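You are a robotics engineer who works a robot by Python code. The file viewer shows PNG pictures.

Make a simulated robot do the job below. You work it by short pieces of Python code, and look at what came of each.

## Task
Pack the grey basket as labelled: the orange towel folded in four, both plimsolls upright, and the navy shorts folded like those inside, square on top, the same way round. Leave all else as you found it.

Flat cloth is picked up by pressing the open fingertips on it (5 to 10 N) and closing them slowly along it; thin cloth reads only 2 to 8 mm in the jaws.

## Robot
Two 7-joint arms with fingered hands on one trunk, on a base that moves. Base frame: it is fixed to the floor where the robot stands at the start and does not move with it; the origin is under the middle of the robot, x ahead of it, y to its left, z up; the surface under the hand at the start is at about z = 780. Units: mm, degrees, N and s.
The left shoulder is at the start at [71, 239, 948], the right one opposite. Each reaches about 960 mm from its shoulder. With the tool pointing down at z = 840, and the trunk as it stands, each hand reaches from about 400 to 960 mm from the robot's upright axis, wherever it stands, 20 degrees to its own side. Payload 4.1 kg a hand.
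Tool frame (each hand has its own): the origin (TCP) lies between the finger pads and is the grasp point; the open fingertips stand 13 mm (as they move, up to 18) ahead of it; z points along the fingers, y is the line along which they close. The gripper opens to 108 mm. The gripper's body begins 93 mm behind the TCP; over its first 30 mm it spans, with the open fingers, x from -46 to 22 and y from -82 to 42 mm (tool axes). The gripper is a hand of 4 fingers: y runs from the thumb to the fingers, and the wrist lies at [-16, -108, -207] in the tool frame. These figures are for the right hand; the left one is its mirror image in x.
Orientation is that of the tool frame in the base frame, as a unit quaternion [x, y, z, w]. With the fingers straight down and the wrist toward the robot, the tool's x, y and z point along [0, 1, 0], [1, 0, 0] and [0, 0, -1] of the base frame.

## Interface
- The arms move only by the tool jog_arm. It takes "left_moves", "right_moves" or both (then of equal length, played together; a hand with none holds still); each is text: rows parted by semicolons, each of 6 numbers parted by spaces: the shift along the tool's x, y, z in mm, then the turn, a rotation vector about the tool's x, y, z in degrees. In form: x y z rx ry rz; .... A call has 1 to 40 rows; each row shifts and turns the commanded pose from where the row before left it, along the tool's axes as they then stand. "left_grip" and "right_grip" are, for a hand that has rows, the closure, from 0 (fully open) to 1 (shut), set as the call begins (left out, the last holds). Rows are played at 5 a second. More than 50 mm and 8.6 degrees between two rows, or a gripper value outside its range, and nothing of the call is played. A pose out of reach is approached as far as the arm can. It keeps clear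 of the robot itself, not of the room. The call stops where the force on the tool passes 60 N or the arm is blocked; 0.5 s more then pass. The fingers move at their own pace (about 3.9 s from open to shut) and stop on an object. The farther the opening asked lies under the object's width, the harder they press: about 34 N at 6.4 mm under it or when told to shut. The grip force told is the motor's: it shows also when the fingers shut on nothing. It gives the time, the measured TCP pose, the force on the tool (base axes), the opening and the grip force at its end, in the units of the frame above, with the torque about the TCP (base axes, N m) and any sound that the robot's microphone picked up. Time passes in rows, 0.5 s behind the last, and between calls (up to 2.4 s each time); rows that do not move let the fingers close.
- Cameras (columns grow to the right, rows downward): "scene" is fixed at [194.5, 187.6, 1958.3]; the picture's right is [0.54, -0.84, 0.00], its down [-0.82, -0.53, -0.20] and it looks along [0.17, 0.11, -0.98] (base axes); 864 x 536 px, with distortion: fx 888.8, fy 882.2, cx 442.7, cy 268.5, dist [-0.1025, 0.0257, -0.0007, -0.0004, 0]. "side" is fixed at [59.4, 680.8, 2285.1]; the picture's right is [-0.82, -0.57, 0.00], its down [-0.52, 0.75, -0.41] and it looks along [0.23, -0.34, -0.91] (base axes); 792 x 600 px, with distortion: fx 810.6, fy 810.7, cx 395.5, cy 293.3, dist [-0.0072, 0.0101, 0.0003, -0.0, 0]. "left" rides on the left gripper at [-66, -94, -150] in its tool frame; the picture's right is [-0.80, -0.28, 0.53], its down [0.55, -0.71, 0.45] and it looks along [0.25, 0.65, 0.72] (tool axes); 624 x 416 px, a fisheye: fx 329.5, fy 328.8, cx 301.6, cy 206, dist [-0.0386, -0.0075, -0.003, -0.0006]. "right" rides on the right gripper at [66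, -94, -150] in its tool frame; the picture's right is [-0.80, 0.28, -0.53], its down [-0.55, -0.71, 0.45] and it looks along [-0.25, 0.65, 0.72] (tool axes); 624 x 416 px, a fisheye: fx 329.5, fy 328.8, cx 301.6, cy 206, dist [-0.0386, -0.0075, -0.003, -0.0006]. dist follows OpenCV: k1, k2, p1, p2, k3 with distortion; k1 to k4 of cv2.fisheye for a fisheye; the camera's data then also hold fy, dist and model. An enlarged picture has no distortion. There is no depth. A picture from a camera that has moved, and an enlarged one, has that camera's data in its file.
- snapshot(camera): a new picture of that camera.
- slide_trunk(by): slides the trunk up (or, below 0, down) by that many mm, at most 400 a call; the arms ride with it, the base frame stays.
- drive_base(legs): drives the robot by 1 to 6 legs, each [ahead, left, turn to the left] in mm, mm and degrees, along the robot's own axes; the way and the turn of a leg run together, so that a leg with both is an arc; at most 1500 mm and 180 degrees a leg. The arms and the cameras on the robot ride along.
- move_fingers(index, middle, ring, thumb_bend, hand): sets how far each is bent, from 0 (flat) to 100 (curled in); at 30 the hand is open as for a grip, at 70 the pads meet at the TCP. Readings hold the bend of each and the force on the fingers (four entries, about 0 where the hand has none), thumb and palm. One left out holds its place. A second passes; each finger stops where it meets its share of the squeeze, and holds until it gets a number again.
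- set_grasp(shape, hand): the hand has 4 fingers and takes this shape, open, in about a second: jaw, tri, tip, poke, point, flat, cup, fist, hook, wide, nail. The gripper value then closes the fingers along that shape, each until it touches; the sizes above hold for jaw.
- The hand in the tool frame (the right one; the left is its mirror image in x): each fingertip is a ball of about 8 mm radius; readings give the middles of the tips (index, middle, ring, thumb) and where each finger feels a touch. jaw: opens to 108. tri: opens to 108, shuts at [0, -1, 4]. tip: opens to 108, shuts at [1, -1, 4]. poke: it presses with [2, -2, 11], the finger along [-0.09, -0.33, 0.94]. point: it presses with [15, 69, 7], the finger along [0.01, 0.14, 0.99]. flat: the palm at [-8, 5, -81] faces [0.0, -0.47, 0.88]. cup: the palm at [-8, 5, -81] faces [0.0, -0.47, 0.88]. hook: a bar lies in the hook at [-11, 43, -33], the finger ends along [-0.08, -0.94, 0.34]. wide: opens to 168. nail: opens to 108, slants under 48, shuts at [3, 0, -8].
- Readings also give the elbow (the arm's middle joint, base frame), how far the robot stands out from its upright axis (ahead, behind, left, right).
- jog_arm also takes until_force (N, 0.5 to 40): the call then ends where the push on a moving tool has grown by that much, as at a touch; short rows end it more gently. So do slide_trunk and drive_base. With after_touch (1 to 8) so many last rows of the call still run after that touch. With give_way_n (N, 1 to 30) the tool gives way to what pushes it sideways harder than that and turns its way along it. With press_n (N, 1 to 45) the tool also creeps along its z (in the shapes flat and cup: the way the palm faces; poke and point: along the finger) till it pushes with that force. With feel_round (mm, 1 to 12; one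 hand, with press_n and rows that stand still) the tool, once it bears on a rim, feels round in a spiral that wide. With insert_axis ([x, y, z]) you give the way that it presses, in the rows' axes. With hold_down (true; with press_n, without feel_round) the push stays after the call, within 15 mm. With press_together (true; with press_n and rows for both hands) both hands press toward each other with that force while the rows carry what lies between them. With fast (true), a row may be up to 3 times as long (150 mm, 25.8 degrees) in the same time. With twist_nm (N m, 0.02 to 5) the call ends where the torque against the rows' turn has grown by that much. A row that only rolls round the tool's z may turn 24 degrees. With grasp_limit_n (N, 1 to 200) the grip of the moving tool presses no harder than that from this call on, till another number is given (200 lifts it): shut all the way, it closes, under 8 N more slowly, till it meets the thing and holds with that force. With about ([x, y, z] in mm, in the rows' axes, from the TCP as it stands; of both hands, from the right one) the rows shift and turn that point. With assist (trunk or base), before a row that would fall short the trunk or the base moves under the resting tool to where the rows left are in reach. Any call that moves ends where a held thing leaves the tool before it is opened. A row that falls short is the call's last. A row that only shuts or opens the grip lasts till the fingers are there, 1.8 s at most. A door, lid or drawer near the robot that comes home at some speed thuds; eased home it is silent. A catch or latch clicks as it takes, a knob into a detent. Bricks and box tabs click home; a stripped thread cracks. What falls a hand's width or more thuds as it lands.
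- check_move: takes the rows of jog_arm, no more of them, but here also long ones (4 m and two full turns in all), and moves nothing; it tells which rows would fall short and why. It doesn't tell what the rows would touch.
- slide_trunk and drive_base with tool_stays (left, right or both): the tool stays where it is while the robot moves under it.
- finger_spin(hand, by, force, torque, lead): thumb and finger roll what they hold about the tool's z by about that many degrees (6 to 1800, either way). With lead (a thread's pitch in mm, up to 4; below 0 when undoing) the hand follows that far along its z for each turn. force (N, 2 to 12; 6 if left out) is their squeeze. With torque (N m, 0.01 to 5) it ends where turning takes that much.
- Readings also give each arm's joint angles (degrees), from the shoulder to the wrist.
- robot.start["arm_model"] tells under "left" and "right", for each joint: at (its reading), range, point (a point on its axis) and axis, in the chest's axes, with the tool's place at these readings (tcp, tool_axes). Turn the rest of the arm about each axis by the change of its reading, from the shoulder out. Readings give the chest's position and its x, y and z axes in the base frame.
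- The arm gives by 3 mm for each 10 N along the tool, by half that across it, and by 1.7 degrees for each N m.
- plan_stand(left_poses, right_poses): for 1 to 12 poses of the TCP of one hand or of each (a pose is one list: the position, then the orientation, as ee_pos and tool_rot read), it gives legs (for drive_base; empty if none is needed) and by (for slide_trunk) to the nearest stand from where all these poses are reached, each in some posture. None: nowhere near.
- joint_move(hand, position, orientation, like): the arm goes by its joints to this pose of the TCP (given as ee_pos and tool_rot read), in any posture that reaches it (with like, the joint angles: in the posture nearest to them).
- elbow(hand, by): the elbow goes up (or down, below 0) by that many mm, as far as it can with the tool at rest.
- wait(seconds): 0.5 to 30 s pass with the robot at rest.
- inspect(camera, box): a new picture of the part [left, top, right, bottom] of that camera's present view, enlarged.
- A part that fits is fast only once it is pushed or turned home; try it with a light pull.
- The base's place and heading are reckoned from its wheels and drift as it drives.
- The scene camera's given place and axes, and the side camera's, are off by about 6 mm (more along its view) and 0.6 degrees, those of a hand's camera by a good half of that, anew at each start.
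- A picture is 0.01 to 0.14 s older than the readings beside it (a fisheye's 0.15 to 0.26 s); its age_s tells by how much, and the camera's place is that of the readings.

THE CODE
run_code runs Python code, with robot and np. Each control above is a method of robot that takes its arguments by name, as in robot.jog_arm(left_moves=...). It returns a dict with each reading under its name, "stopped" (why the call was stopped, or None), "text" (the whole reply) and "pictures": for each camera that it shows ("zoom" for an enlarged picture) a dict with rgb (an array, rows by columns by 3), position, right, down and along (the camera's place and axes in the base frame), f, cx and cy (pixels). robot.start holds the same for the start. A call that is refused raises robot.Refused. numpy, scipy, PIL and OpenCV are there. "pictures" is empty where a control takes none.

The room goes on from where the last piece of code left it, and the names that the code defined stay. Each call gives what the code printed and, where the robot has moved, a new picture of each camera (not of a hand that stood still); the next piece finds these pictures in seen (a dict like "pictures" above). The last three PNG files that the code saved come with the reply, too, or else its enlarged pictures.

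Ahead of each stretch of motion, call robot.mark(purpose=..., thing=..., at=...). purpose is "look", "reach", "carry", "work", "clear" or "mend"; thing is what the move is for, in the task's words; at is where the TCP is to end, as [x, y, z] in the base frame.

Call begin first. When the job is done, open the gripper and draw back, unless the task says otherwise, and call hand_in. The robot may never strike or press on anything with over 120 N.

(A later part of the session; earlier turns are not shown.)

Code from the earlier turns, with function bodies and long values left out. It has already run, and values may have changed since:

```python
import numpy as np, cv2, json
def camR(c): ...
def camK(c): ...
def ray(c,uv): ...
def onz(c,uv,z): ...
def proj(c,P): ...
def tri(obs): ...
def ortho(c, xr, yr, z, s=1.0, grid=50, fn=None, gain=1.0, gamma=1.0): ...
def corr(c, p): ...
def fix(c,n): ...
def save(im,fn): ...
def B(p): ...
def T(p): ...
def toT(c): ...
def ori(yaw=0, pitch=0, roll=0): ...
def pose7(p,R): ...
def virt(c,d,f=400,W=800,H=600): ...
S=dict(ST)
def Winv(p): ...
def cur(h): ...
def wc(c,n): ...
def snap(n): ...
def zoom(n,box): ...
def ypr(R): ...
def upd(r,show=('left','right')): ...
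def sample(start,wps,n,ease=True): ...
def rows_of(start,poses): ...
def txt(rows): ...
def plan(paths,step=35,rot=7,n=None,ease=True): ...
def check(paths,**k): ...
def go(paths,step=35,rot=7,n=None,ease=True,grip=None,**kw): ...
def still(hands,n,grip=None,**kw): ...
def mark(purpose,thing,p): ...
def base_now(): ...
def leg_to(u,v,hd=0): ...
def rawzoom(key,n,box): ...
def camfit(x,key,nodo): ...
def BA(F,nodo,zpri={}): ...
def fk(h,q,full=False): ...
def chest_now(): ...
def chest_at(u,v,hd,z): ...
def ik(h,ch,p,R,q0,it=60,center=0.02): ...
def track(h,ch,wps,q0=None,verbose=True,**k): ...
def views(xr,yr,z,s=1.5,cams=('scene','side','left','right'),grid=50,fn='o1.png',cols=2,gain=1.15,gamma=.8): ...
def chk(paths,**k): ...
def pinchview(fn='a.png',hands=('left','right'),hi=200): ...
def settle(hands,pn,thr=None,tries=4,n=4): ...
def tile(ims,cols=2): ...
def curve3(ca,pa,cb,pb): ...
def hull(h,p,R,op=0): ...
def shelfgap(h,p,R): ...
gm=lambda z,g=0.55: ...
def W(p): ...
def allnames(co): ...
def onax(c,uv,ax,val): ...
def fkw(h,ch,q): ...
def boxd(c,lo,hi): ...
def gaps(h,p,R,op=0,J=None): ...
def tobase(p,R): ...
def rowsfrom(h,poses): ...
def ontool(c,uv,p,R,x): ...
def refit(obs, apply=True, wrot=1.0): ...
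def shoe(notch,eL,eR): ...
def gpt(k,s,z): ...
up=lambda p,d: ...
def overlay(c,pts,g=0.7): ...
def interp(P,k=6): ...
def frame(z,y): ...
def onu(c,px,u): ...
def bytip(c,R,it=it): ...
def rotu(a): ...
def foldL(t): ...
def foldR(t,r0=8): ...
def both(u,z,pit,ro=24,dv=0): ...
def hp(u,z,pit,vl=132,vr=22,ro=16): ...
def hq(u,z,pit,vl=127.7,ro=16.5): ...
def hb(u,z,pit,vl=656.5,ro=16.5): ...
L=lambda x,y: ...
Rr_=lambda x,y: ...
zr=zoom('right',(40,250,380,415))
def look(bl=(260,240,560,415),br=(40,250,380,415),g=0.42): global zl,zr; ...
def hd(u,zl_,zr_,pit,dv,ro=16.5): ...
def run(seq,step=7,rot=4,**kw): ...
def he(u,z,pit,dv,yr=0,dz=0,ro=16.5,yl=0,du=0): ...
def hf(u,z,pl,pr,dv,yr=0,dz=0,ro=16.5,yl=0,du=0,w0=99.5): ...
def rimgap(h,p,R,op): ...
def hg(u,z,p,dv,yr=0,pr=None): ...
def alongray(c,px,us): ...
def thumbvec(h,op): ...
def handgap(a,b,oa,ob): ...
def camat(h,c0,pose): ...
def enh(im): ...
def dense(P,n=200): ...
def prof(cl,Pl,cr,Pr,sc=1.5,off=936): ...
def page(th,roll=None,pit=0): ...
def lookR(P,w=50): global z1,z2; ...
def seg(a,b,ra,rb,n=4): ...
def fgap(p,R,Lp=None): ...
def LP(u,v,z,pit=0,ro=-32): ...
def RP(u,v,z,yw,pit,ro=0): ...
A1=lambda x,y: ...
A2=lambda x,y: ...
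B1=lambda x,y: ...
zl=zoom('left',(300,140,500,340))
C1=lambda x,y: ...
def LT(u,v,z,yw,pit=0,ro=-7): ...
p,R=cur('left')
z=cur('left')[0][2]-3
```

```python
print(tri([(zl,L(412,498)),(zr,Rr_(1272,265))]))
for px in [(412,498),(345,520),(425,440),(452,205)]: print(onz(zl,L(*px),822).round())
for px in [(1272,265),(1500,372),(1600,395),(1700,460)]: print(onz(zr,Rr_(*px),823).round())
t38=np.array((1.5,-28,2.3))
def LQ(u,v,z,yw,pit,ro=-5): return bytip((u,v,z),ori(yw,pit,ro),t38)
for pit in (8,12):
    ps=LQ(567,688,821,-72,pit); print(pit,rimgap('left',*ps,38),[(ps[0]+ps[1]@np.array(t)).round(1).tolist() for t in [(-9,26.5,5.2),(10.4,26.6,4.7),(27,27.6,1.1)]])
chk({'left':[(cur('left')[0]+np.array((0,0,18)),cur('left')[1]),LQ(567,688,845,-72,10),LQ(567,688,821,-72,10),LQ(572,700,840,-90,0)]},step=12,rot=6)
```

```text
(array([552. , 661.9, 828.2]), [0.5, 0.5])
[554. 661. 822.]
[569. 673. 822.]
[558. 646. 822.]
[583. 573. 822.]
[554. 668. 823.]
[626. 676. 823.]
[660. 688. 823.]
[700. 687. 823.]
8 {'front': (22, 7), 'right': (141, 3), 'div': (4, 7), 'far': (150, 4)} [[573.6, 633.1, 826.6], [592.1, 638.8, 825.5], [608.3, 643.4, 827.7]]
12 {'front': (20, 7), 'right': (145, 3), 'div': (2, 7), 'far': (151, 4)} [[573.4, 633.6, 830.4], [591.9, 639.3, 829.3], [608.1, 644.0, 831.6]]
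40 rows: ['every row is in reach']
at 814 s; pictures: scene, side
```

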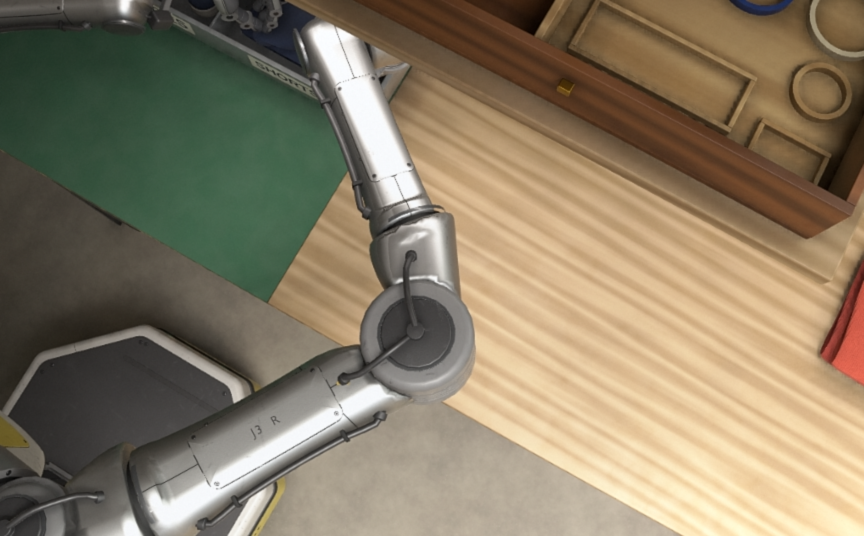

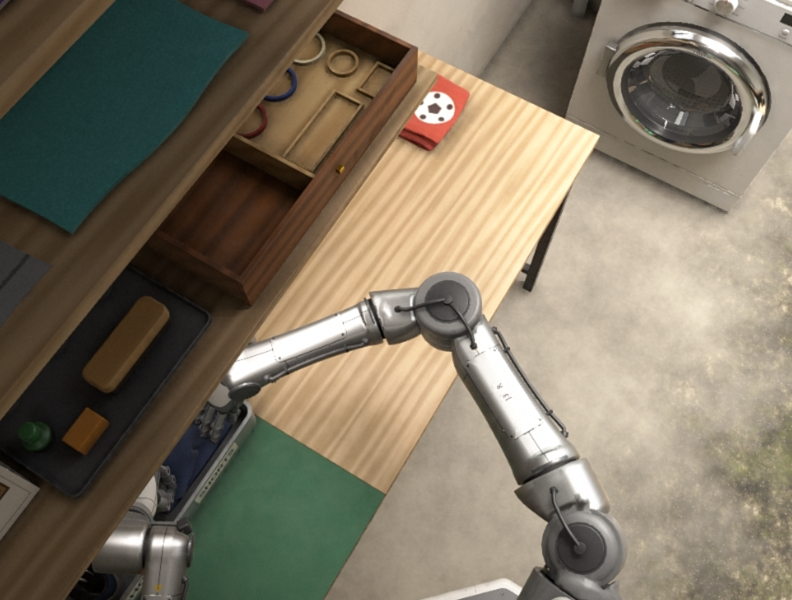

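```python
mark('mend','navy shorts (left corner of the crease)',LQ(565,685,821,-72,12)[0])
p,R=cur('left')
r=go({'left':[(p+np.array((0,-1,17)),ori(-48,2,-7)),LQ(565,685,842,-68,10),LQ(565,685,832,-72,12),LQ(565,685,823.5,-72,12)]},step=9,rot=6,grip={'left':0.635})
p,R=cur('left'); print([(p+R@np.array(t)).round(1).tolist() for t in S['left_fingertips']],S['left_touch'])
look(bl=(200,130,440,400),br=(250,0,450,180),g=0.42)
```

```text
t 817.6 stopped: None
  > left joints allow a turn about the tool's z of: [50.0, -180.0]
  left [571.8 658.5 832.9] ypr [-72.3  11.8  -5.1] F [0.6, 3.5, 5.7] open 38.6 gf 0.0 ff [0.1, 0.1, 0.1, 0.1, 1.4, 0.0] elb [ 282. 1019.  995.]
[[570.9, 629.8, 835.7], [590.0, 635.1, 833.8], [606.7, 640.1, 836.8], [564.9, 684.4, 824.4]] [None, None, None, [0.7, -30.8, 12.5]]
at 818 s; pictures: scene, left, side, o1.png
```

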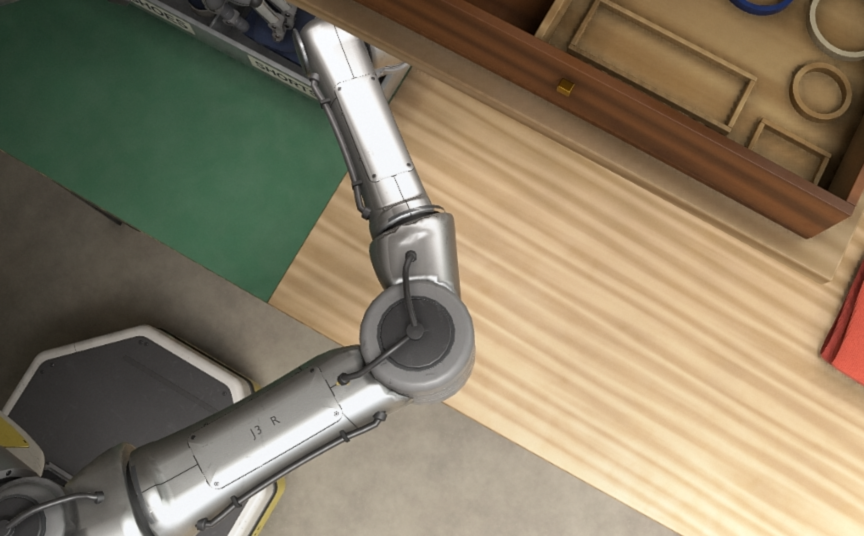

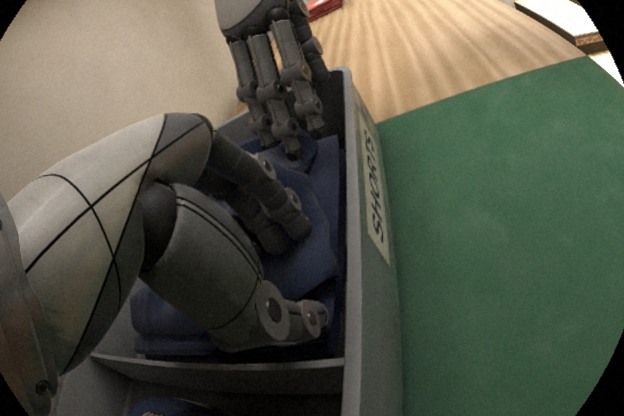

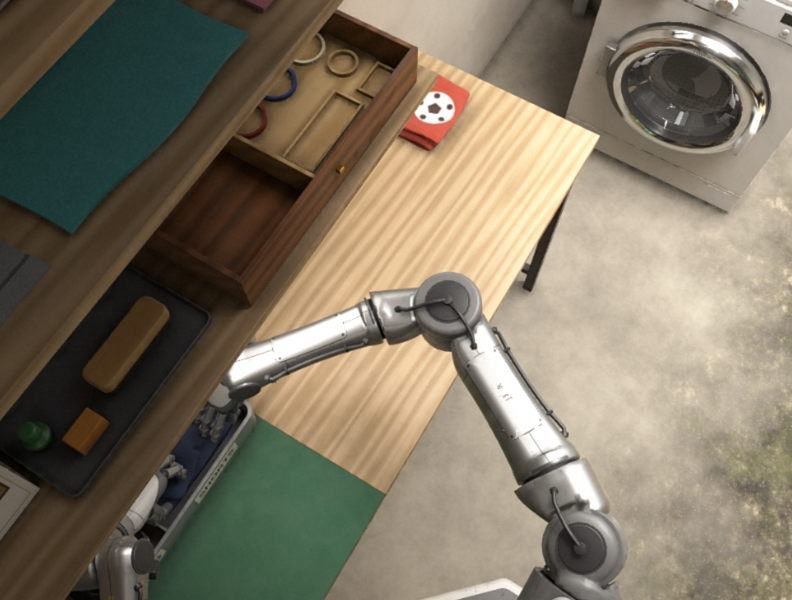

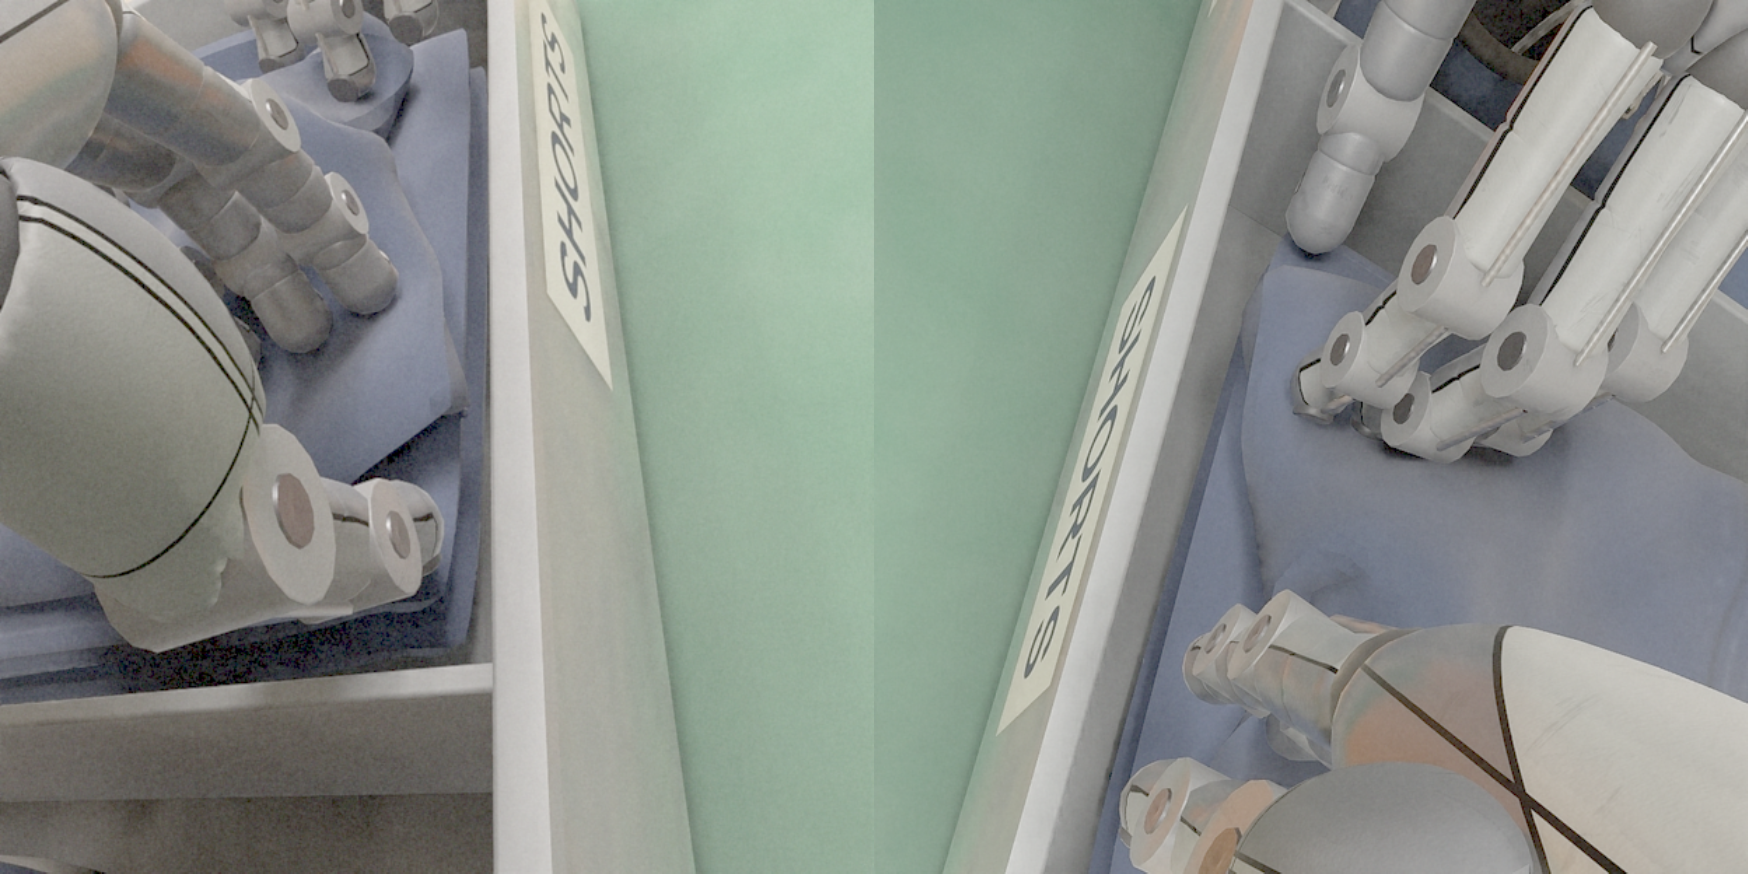

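```python
p,R=cur('left'); d=R[:,1].copy(); d[2]=0; d/=np.linalg.norm(d)
wps=[(p+d*s+np.array((0,0,-dz)),R) for s,dz in [(1.5,0),(4,0.3),(6.7,0.5),(9.4,0.5),(12,0.3),(14,0),(14.5,0),(14.5,0),(14.5,0)]]
r=upd(robot.jog_arm(left_moves=rowsfrom('left',wps),left_grip=1.0,grasp_limit_n=9),('left',))
p,R=cur('left'); print([(p+R@np.array(t)).round(1).tolist() for t in S['left_fingertips']],S['left_touch'])
look(bl=(200,130,440,400),br=(270,0,430,150),g=0.42)
```

```text
t 819.8 stopped: None
  > left joints allow a turn about the tool's z of: [50.0, -170.0]
  left [577.  644.9 834.1] ypr [-72.4  11.9  -5.1] F [0.7, 2.7, 6.0] open 1.7 gf 7.5 ff [0.0, 0.0, 0.0, 0.0, 0.1, 0.1] elb [ 288. 1006.  997.]
[[569.5, 638.0, 830.6], [587.8, 638.1, 830.9], [604.2, 650.6, 831.5], [572.6, 659.2, 827.4]] [None, None, None, [0.7, -30.8, 12.5]]
at 820 s; pictures: scene, left, side, o1.png
```

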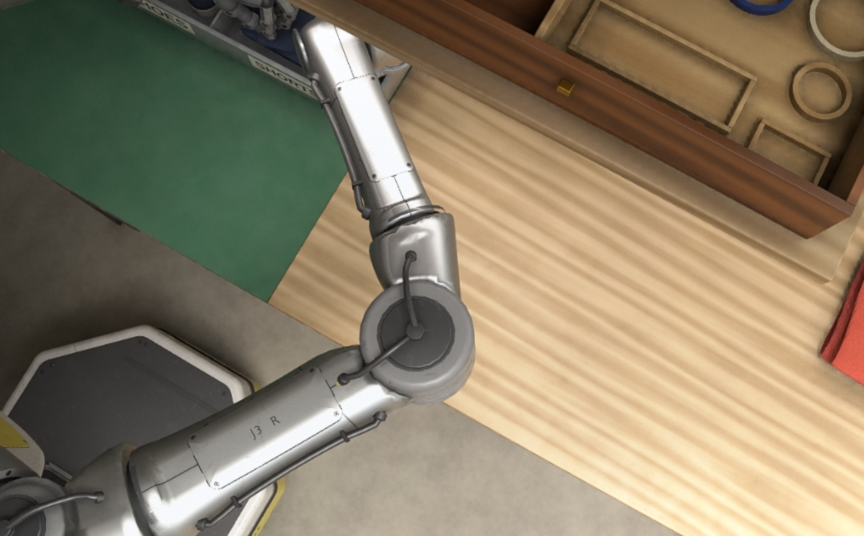

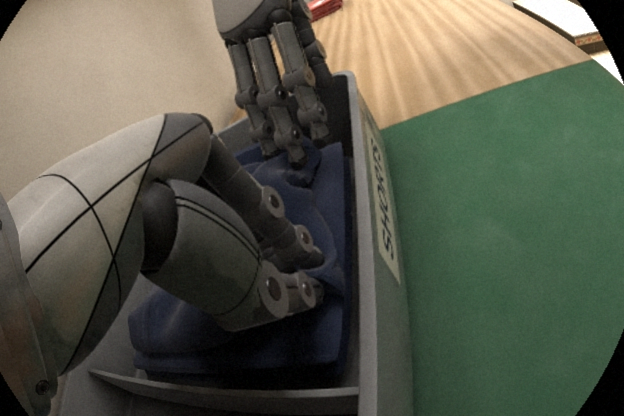

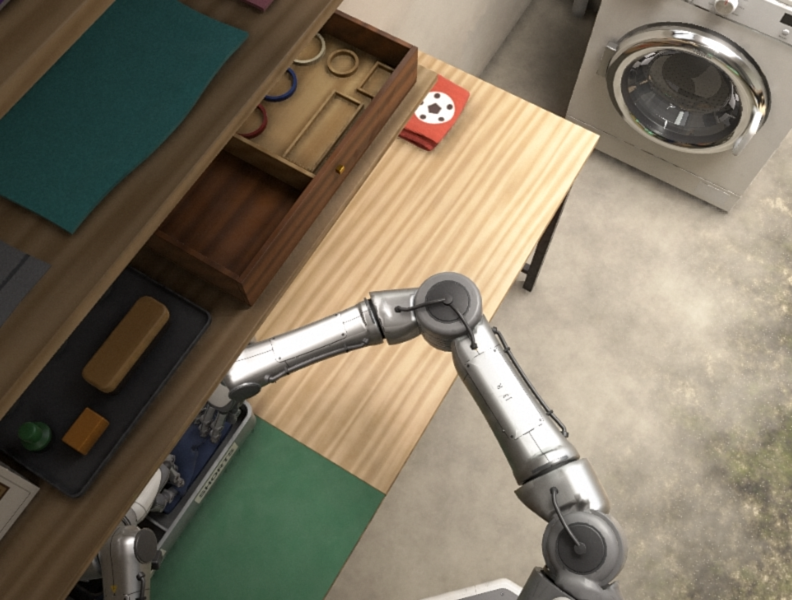

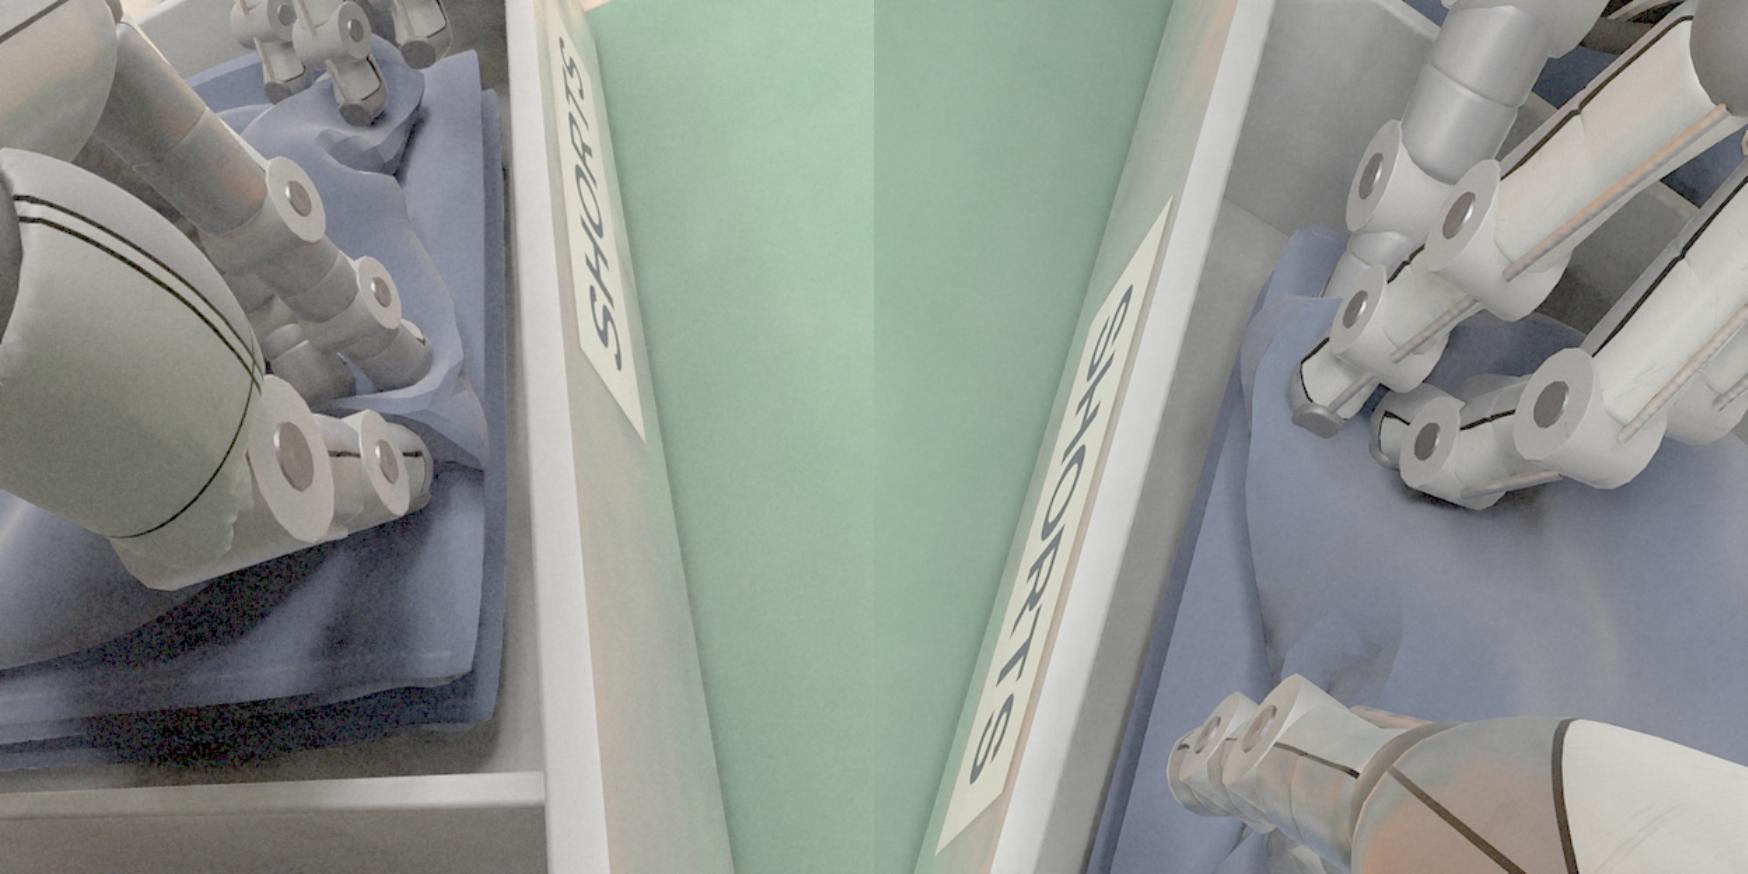

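```python
def LL(u,v,z,yw,pit,ro=-5): return (np.array((u,v,z),float),ori(yw,pit,ro))
wp=[LL(577,647,843,-72,12),LL(576,658,851,-76,13),LL(575,678,853,-84,14)]
print([rimgap('left',*w,3) for w in wp])
mark('mend','navy shorts (left corner of the crease)',wp[-1][0])
r=go({'left':wp},step=5,rot=3)
p,R=cur('left'); print([(p+R@np.array(t)).round(1).tolist() for t in S['left_fingertips']],S['left_touch'])
look(bl=(200,100,440,400),br=(270,0,440,170),g=0.42)
```

```text
[{'front': (30, 7), 'right': (141, 3), 'div': (21, 7), 'far': (151, 4)}, {'front': (32, 0), 'right': (155, 3), 'div': (24, 7), 'far': (153, 6)}, {'front': (29, 0), 'right': (177, 3), 'div': (17, 2), 'far': (136, 10)}]
t 823.2 stopped: None
  > left joints allow a turn about the tool's z of: [40.0, -200.0]
  left [574.5 678.  850.9] ypr [-83.8  14.3  -5. ] F [-0.4, 1.0, 0.4] open 0.0 gf 9.3 ff [0.0, 0.0, 0.0, 0.0, 0.1, 0.1] elb [ 290. 1011. 1007.]
[[566.3, 674.0, 848.2], [584.7, 671.9, 848.1], [602.6, 678.9, 849.0], [572.9, 689.2, 843.7]] [None, None, None, [0.7, -30.8, 12.5]]
at 824 s; pictures: scene, left, side, o1.png
```

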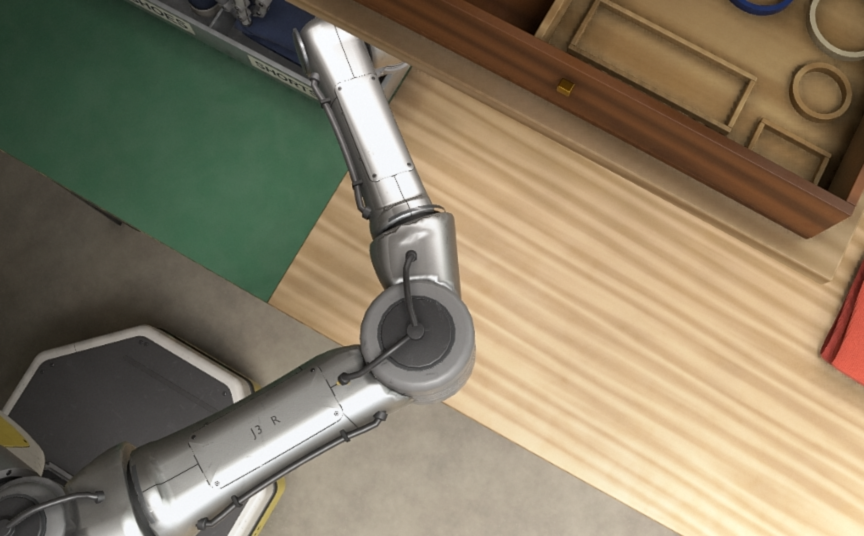

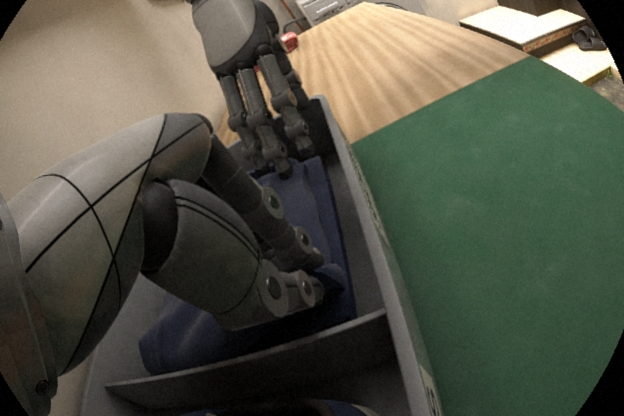

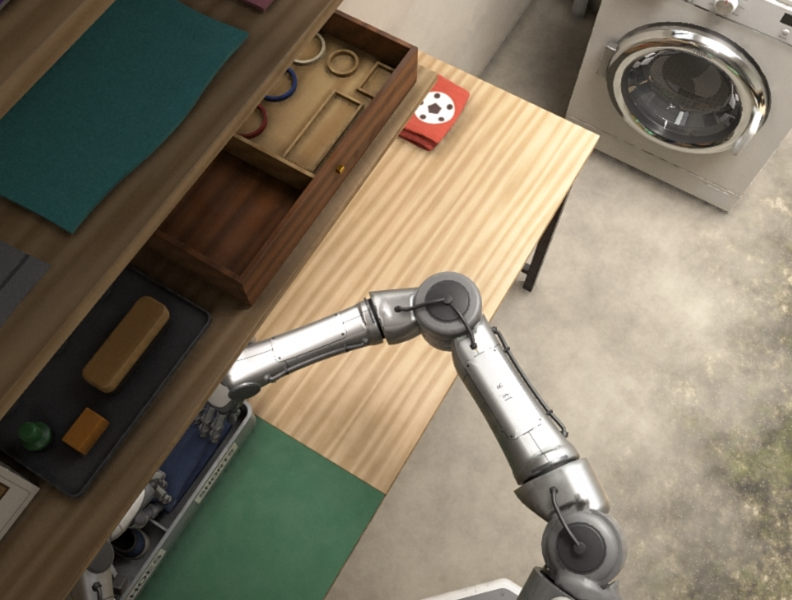

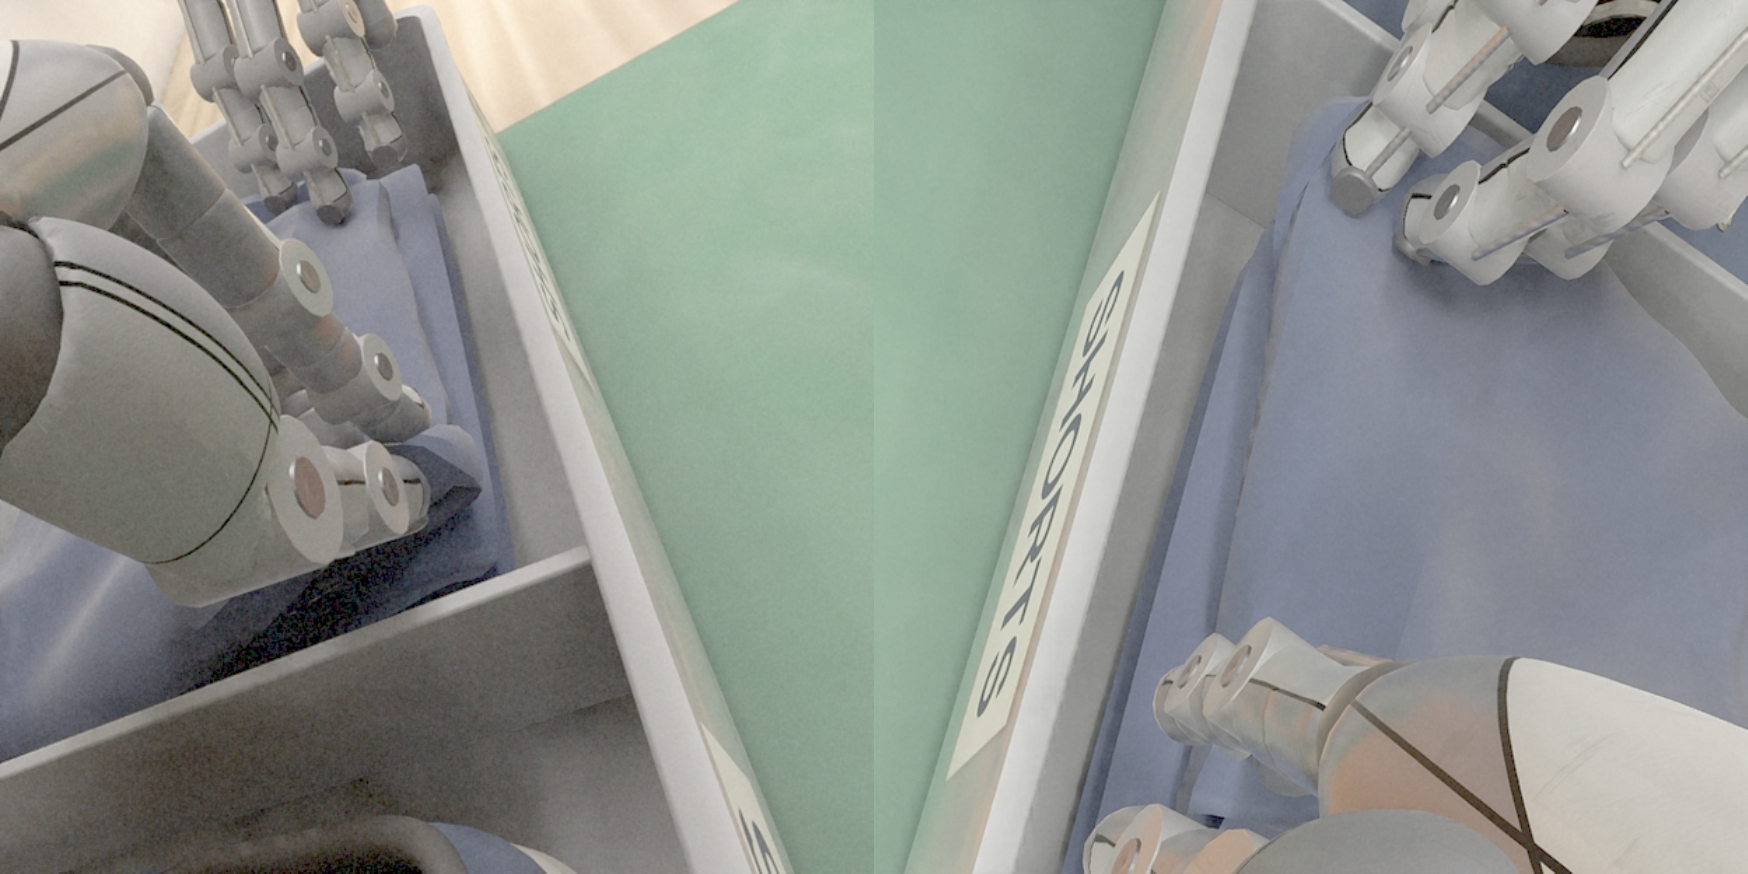

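```python
o=views((510,800),(450,740),826,s=2.6,grid=50,gain=1.2,gamma=.5)
print(tri([(zl,L(481,490)),(zr,Rr_(1297,135))]),tri([(zl,L(455,427)),(zr,Rr_(1335,100))]))
```

```text
(array([554.8, 691.5, 835.2]), [2.1, 2.1]) (array([553.7, 685.3, 850.7]), [0.7, 0.7])
at 824 s; pictures: o1.png
```

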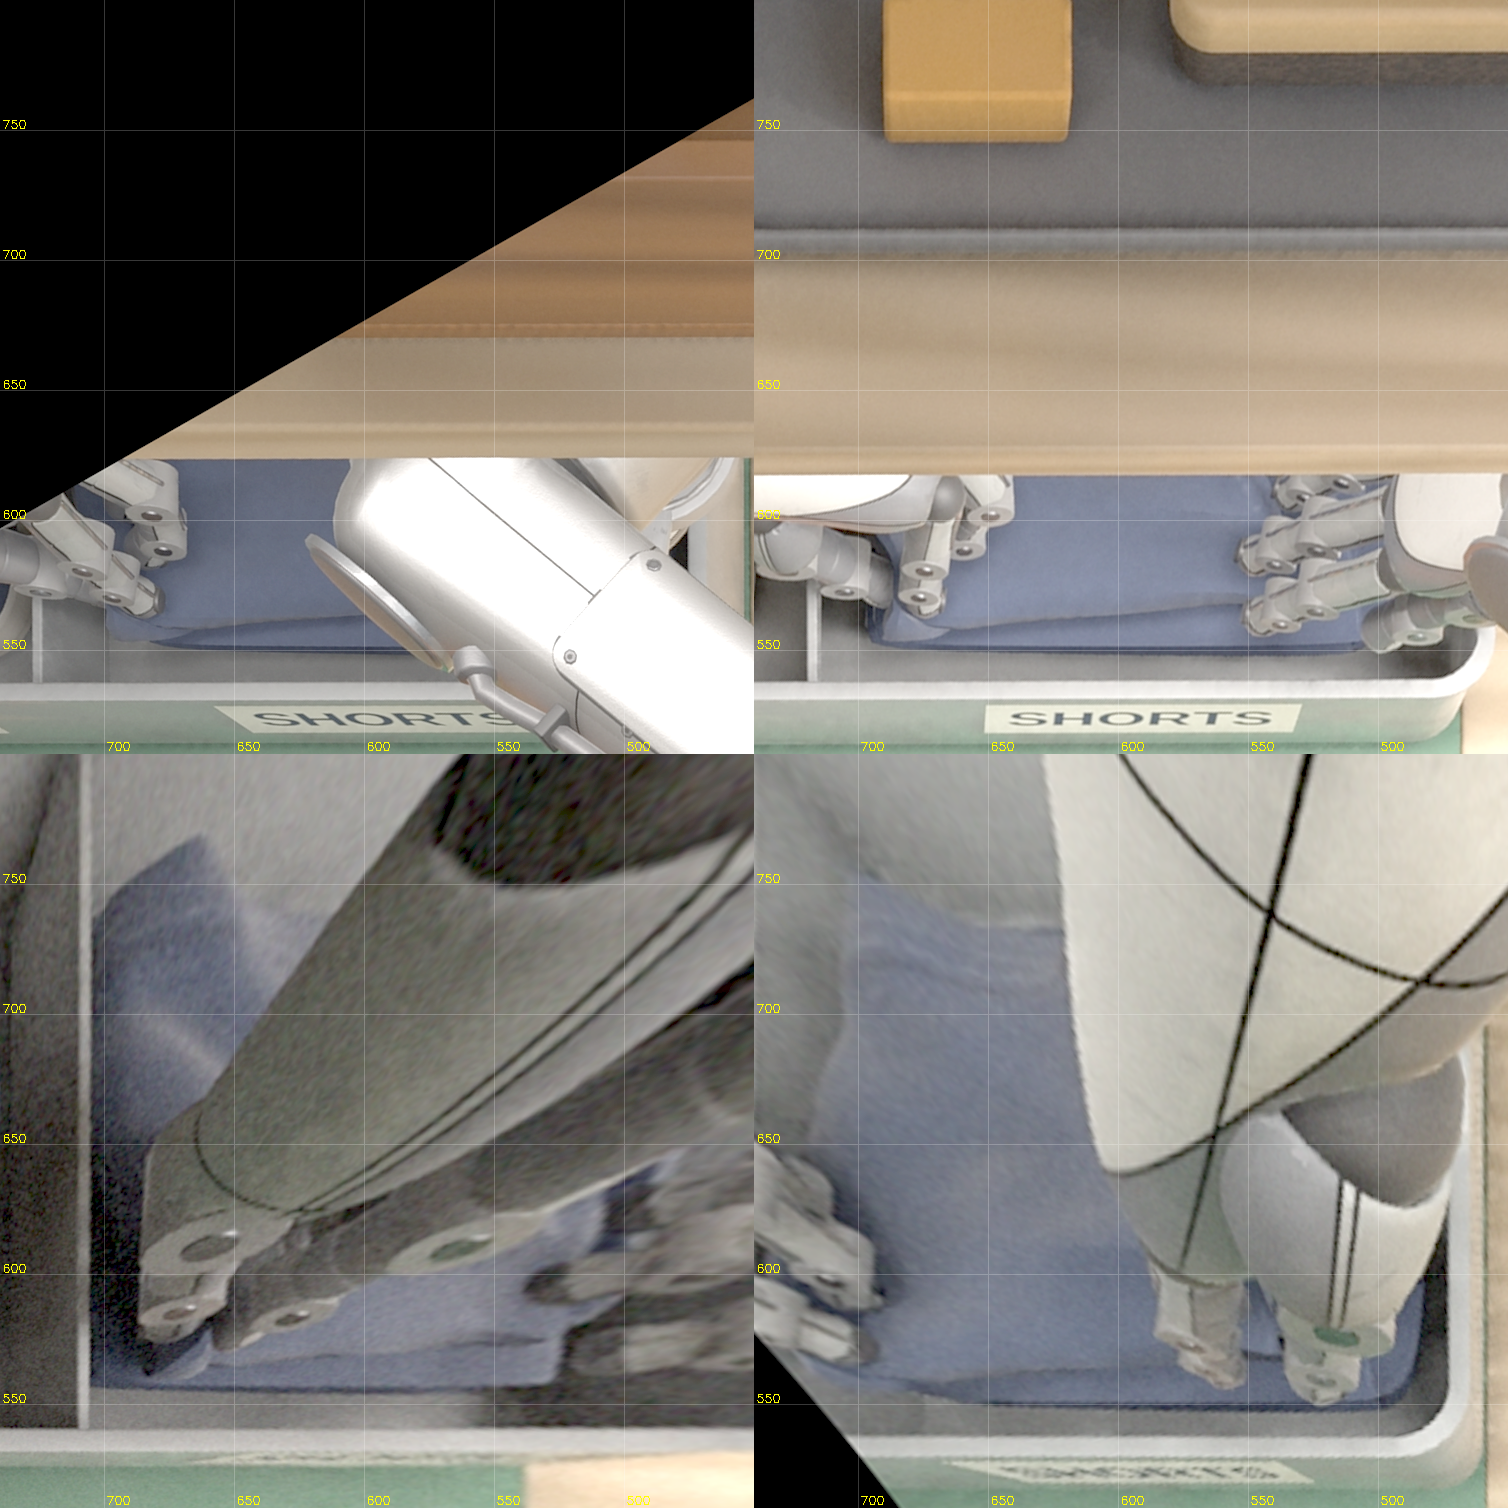

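```python
wp=[LL(578,681,846,-86,8),LL(579,682,841,-87,3)]
print([rimgap('left',*w,12) for w in wp])
mark('mend','navy shorts (left corner of the crease)',wp[-1][0])
r=go({'left':wp},step=4,rot=3)
mark('clear','navy shorts',(585,690,885))
r=go({'left':[LL(579,682,841,-87,3)]},n=4,grip={'left':0.86})
r=go({'left':[LL(579,684,852,-87,3),LL(580,690,872,-82,2),LL(590,700,895,-66,0,-6)]},step=10,rot=6)
look(bl=(250,60,520,400),br=(270,0,470,200),g=0.42)
```

```text
[{'front': (32, 0), 'right': (170, 3), 'div': (9, 2), 'far': (126, 10)}, {'front': (33, 0), 'right': (165, 3), 'div': (7, 2), 'far': (122, 10)}]
t 825.0 stopped: None
  > left joints allow a turn about the tool's z of: [20.0, -180.0]
  left [579.1 682.5 841.3] ypr [-87.1   3.   -4.8] F [1.0, 0.4, 0.5] open 0.0 gf 8.9 ff [0.1, 0.1, 0.0, 0.0, 0.1, 0.1] elb [ 307.  981. 1033.]
t 827.0 stopped: None
  > left joints allow a turn about the tool's z of: [20.0, -180.0]
  left [579.3 682.  840.9] ypr [-87.1   2.5  -5.2] F [0.5, 2.0, 0.7] open 14.3 gf 2.5 ff [0.0, 0.1, 0.1, 0.0, 0.0, 0.0] elb [ 308.  978. 1034.]
t 829.9 stopped: None
  > left joints allow a turn about the tool's z of: [40.0, -160.0]
  left [589.7 699.9 894.4] ypr [-65.6   0.1  -6. ] F [1.4, 1.7, 1.1] open 14.8 gf 0.1 ff [0.0, 0.0, 0.0, 0.0, 0.0, 0.0] elb [ 302. 1022. 1057.]
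at 830 s; pictures: scene, left, side, o1.png
```

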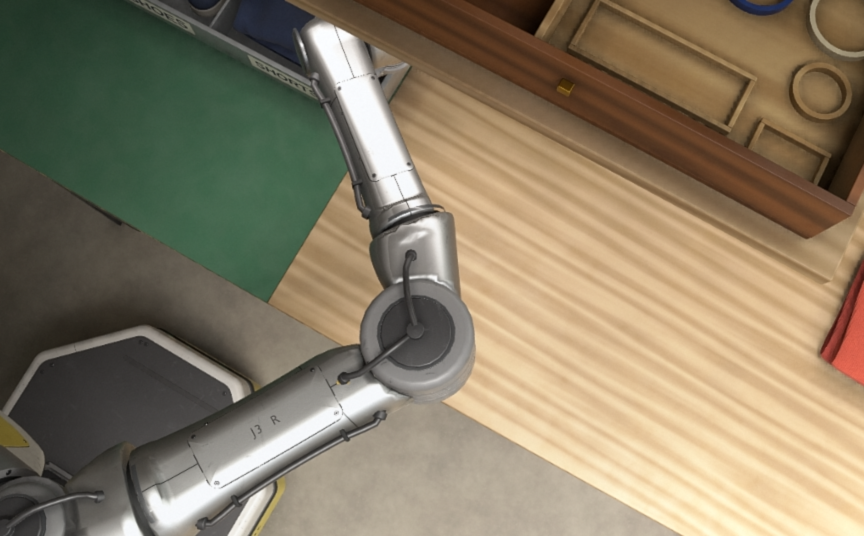

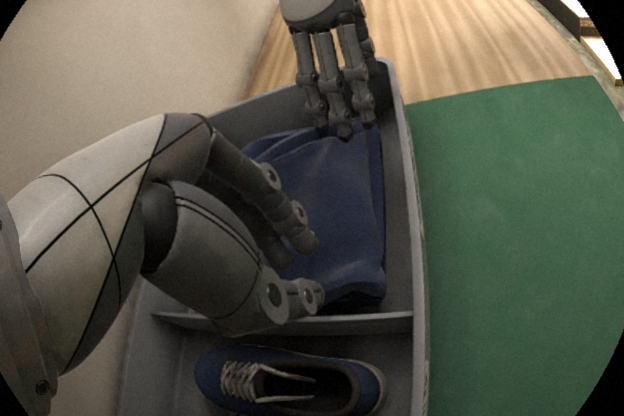

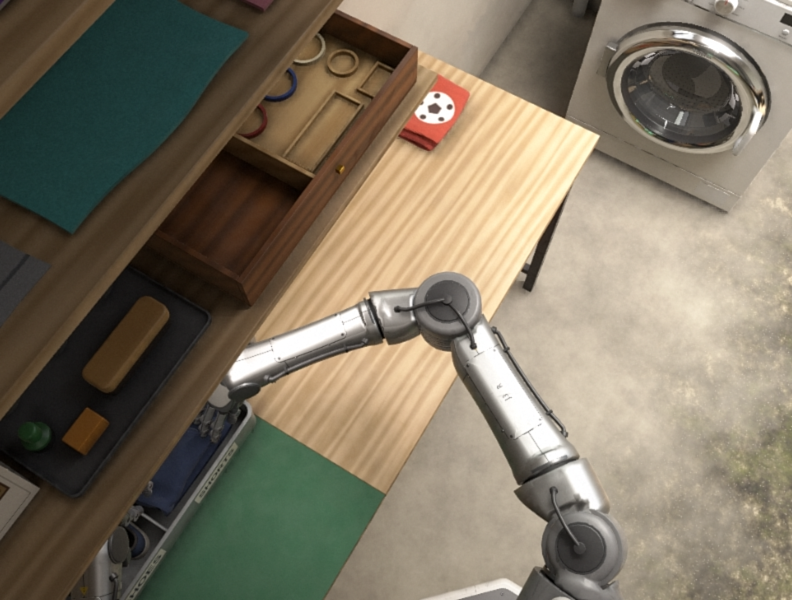

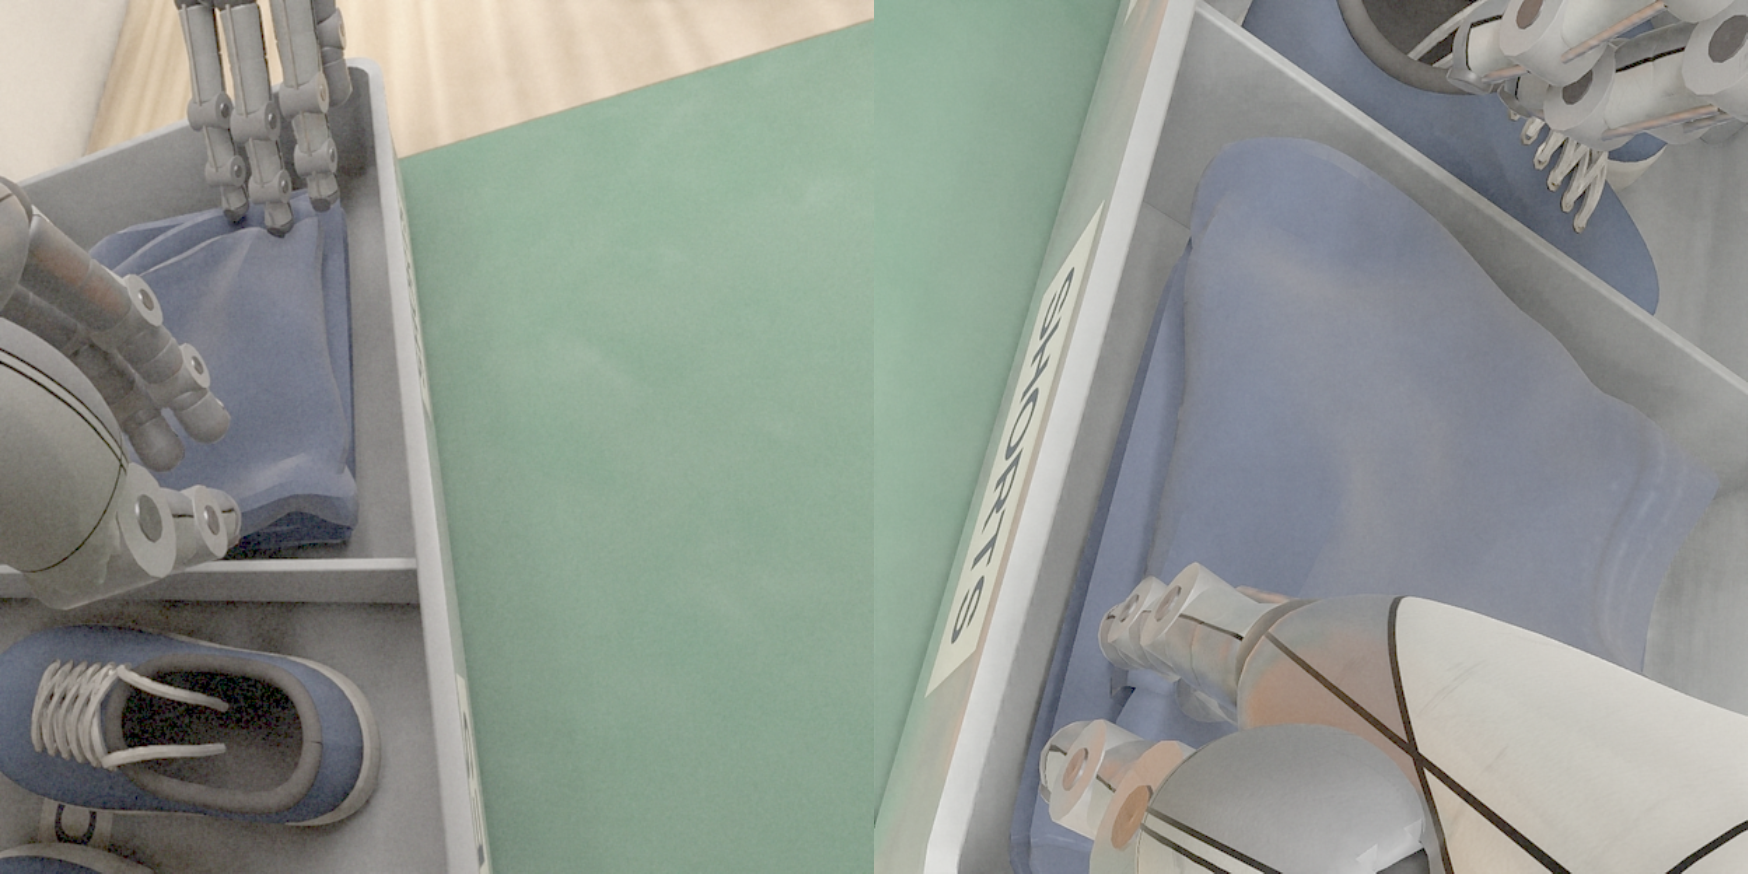

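```python
seqH=[(LL(595,703,900,-58,0,-6),RP(587,543,862,74,-23)),(LL(612,712,912,-40,0,-7),RP(640,515,910,62,-12)),(LL(630,720,920,-25,0,-7),RP(735,500,945,46,2))]
print([fgap(*r_,l) for l,r_ in seqH])
mark('clear','navy shorts',seqH[-1][1][0])
r=run(seqH,step=20,rot=6)
look(bl=(290,80,570,360),br=(60,60,330,330),g=0.45)
o=views((510,800),(450,740),828,s=2.6,grid=50,gain=1.2,gamma=.5,fn='o2.png')
```

```text
[{'front': 28, 'right': 39, 'corner': 37, 'low': 885, 'left': 119}, {'front': 88, 'right': 56, 'corner': 84, 'low': 922, 'left': 146}, {'front': 155, 'right': 83, 'corner': 154, 'low': 943, 'left': 172}]
9 ['every row is in reach']
t 832.2 stopped: None
  > left joints allow a turn about the tool's z of: [70.0, -110.0]
  > right joints allow a turn about the tool's z of: [150.0, -40.0]
  left [630.3 720.6 920.2] ypr [-25.    0.1  -7.2] F [0.5, 1.6, 0.5] open 14.8 gf 0.1 ff [0.0, 0.0, 0.1, 0.1, 0.0, 0.0] elb [ 298. 1036. 1061.]
  right [647.9 425.5 919.5] ypr [46.2  1.6 -0.3] F [0.5, -1.9, 0.5] open 0.0 gf 0.0 ff [0.1, 0.1, 0.0, 0.1, 0.0, 0.1] elb [ 253.  210. 1137.]
at 832 s; pictures: scene, right, left, side, o1.png, o2.png
```

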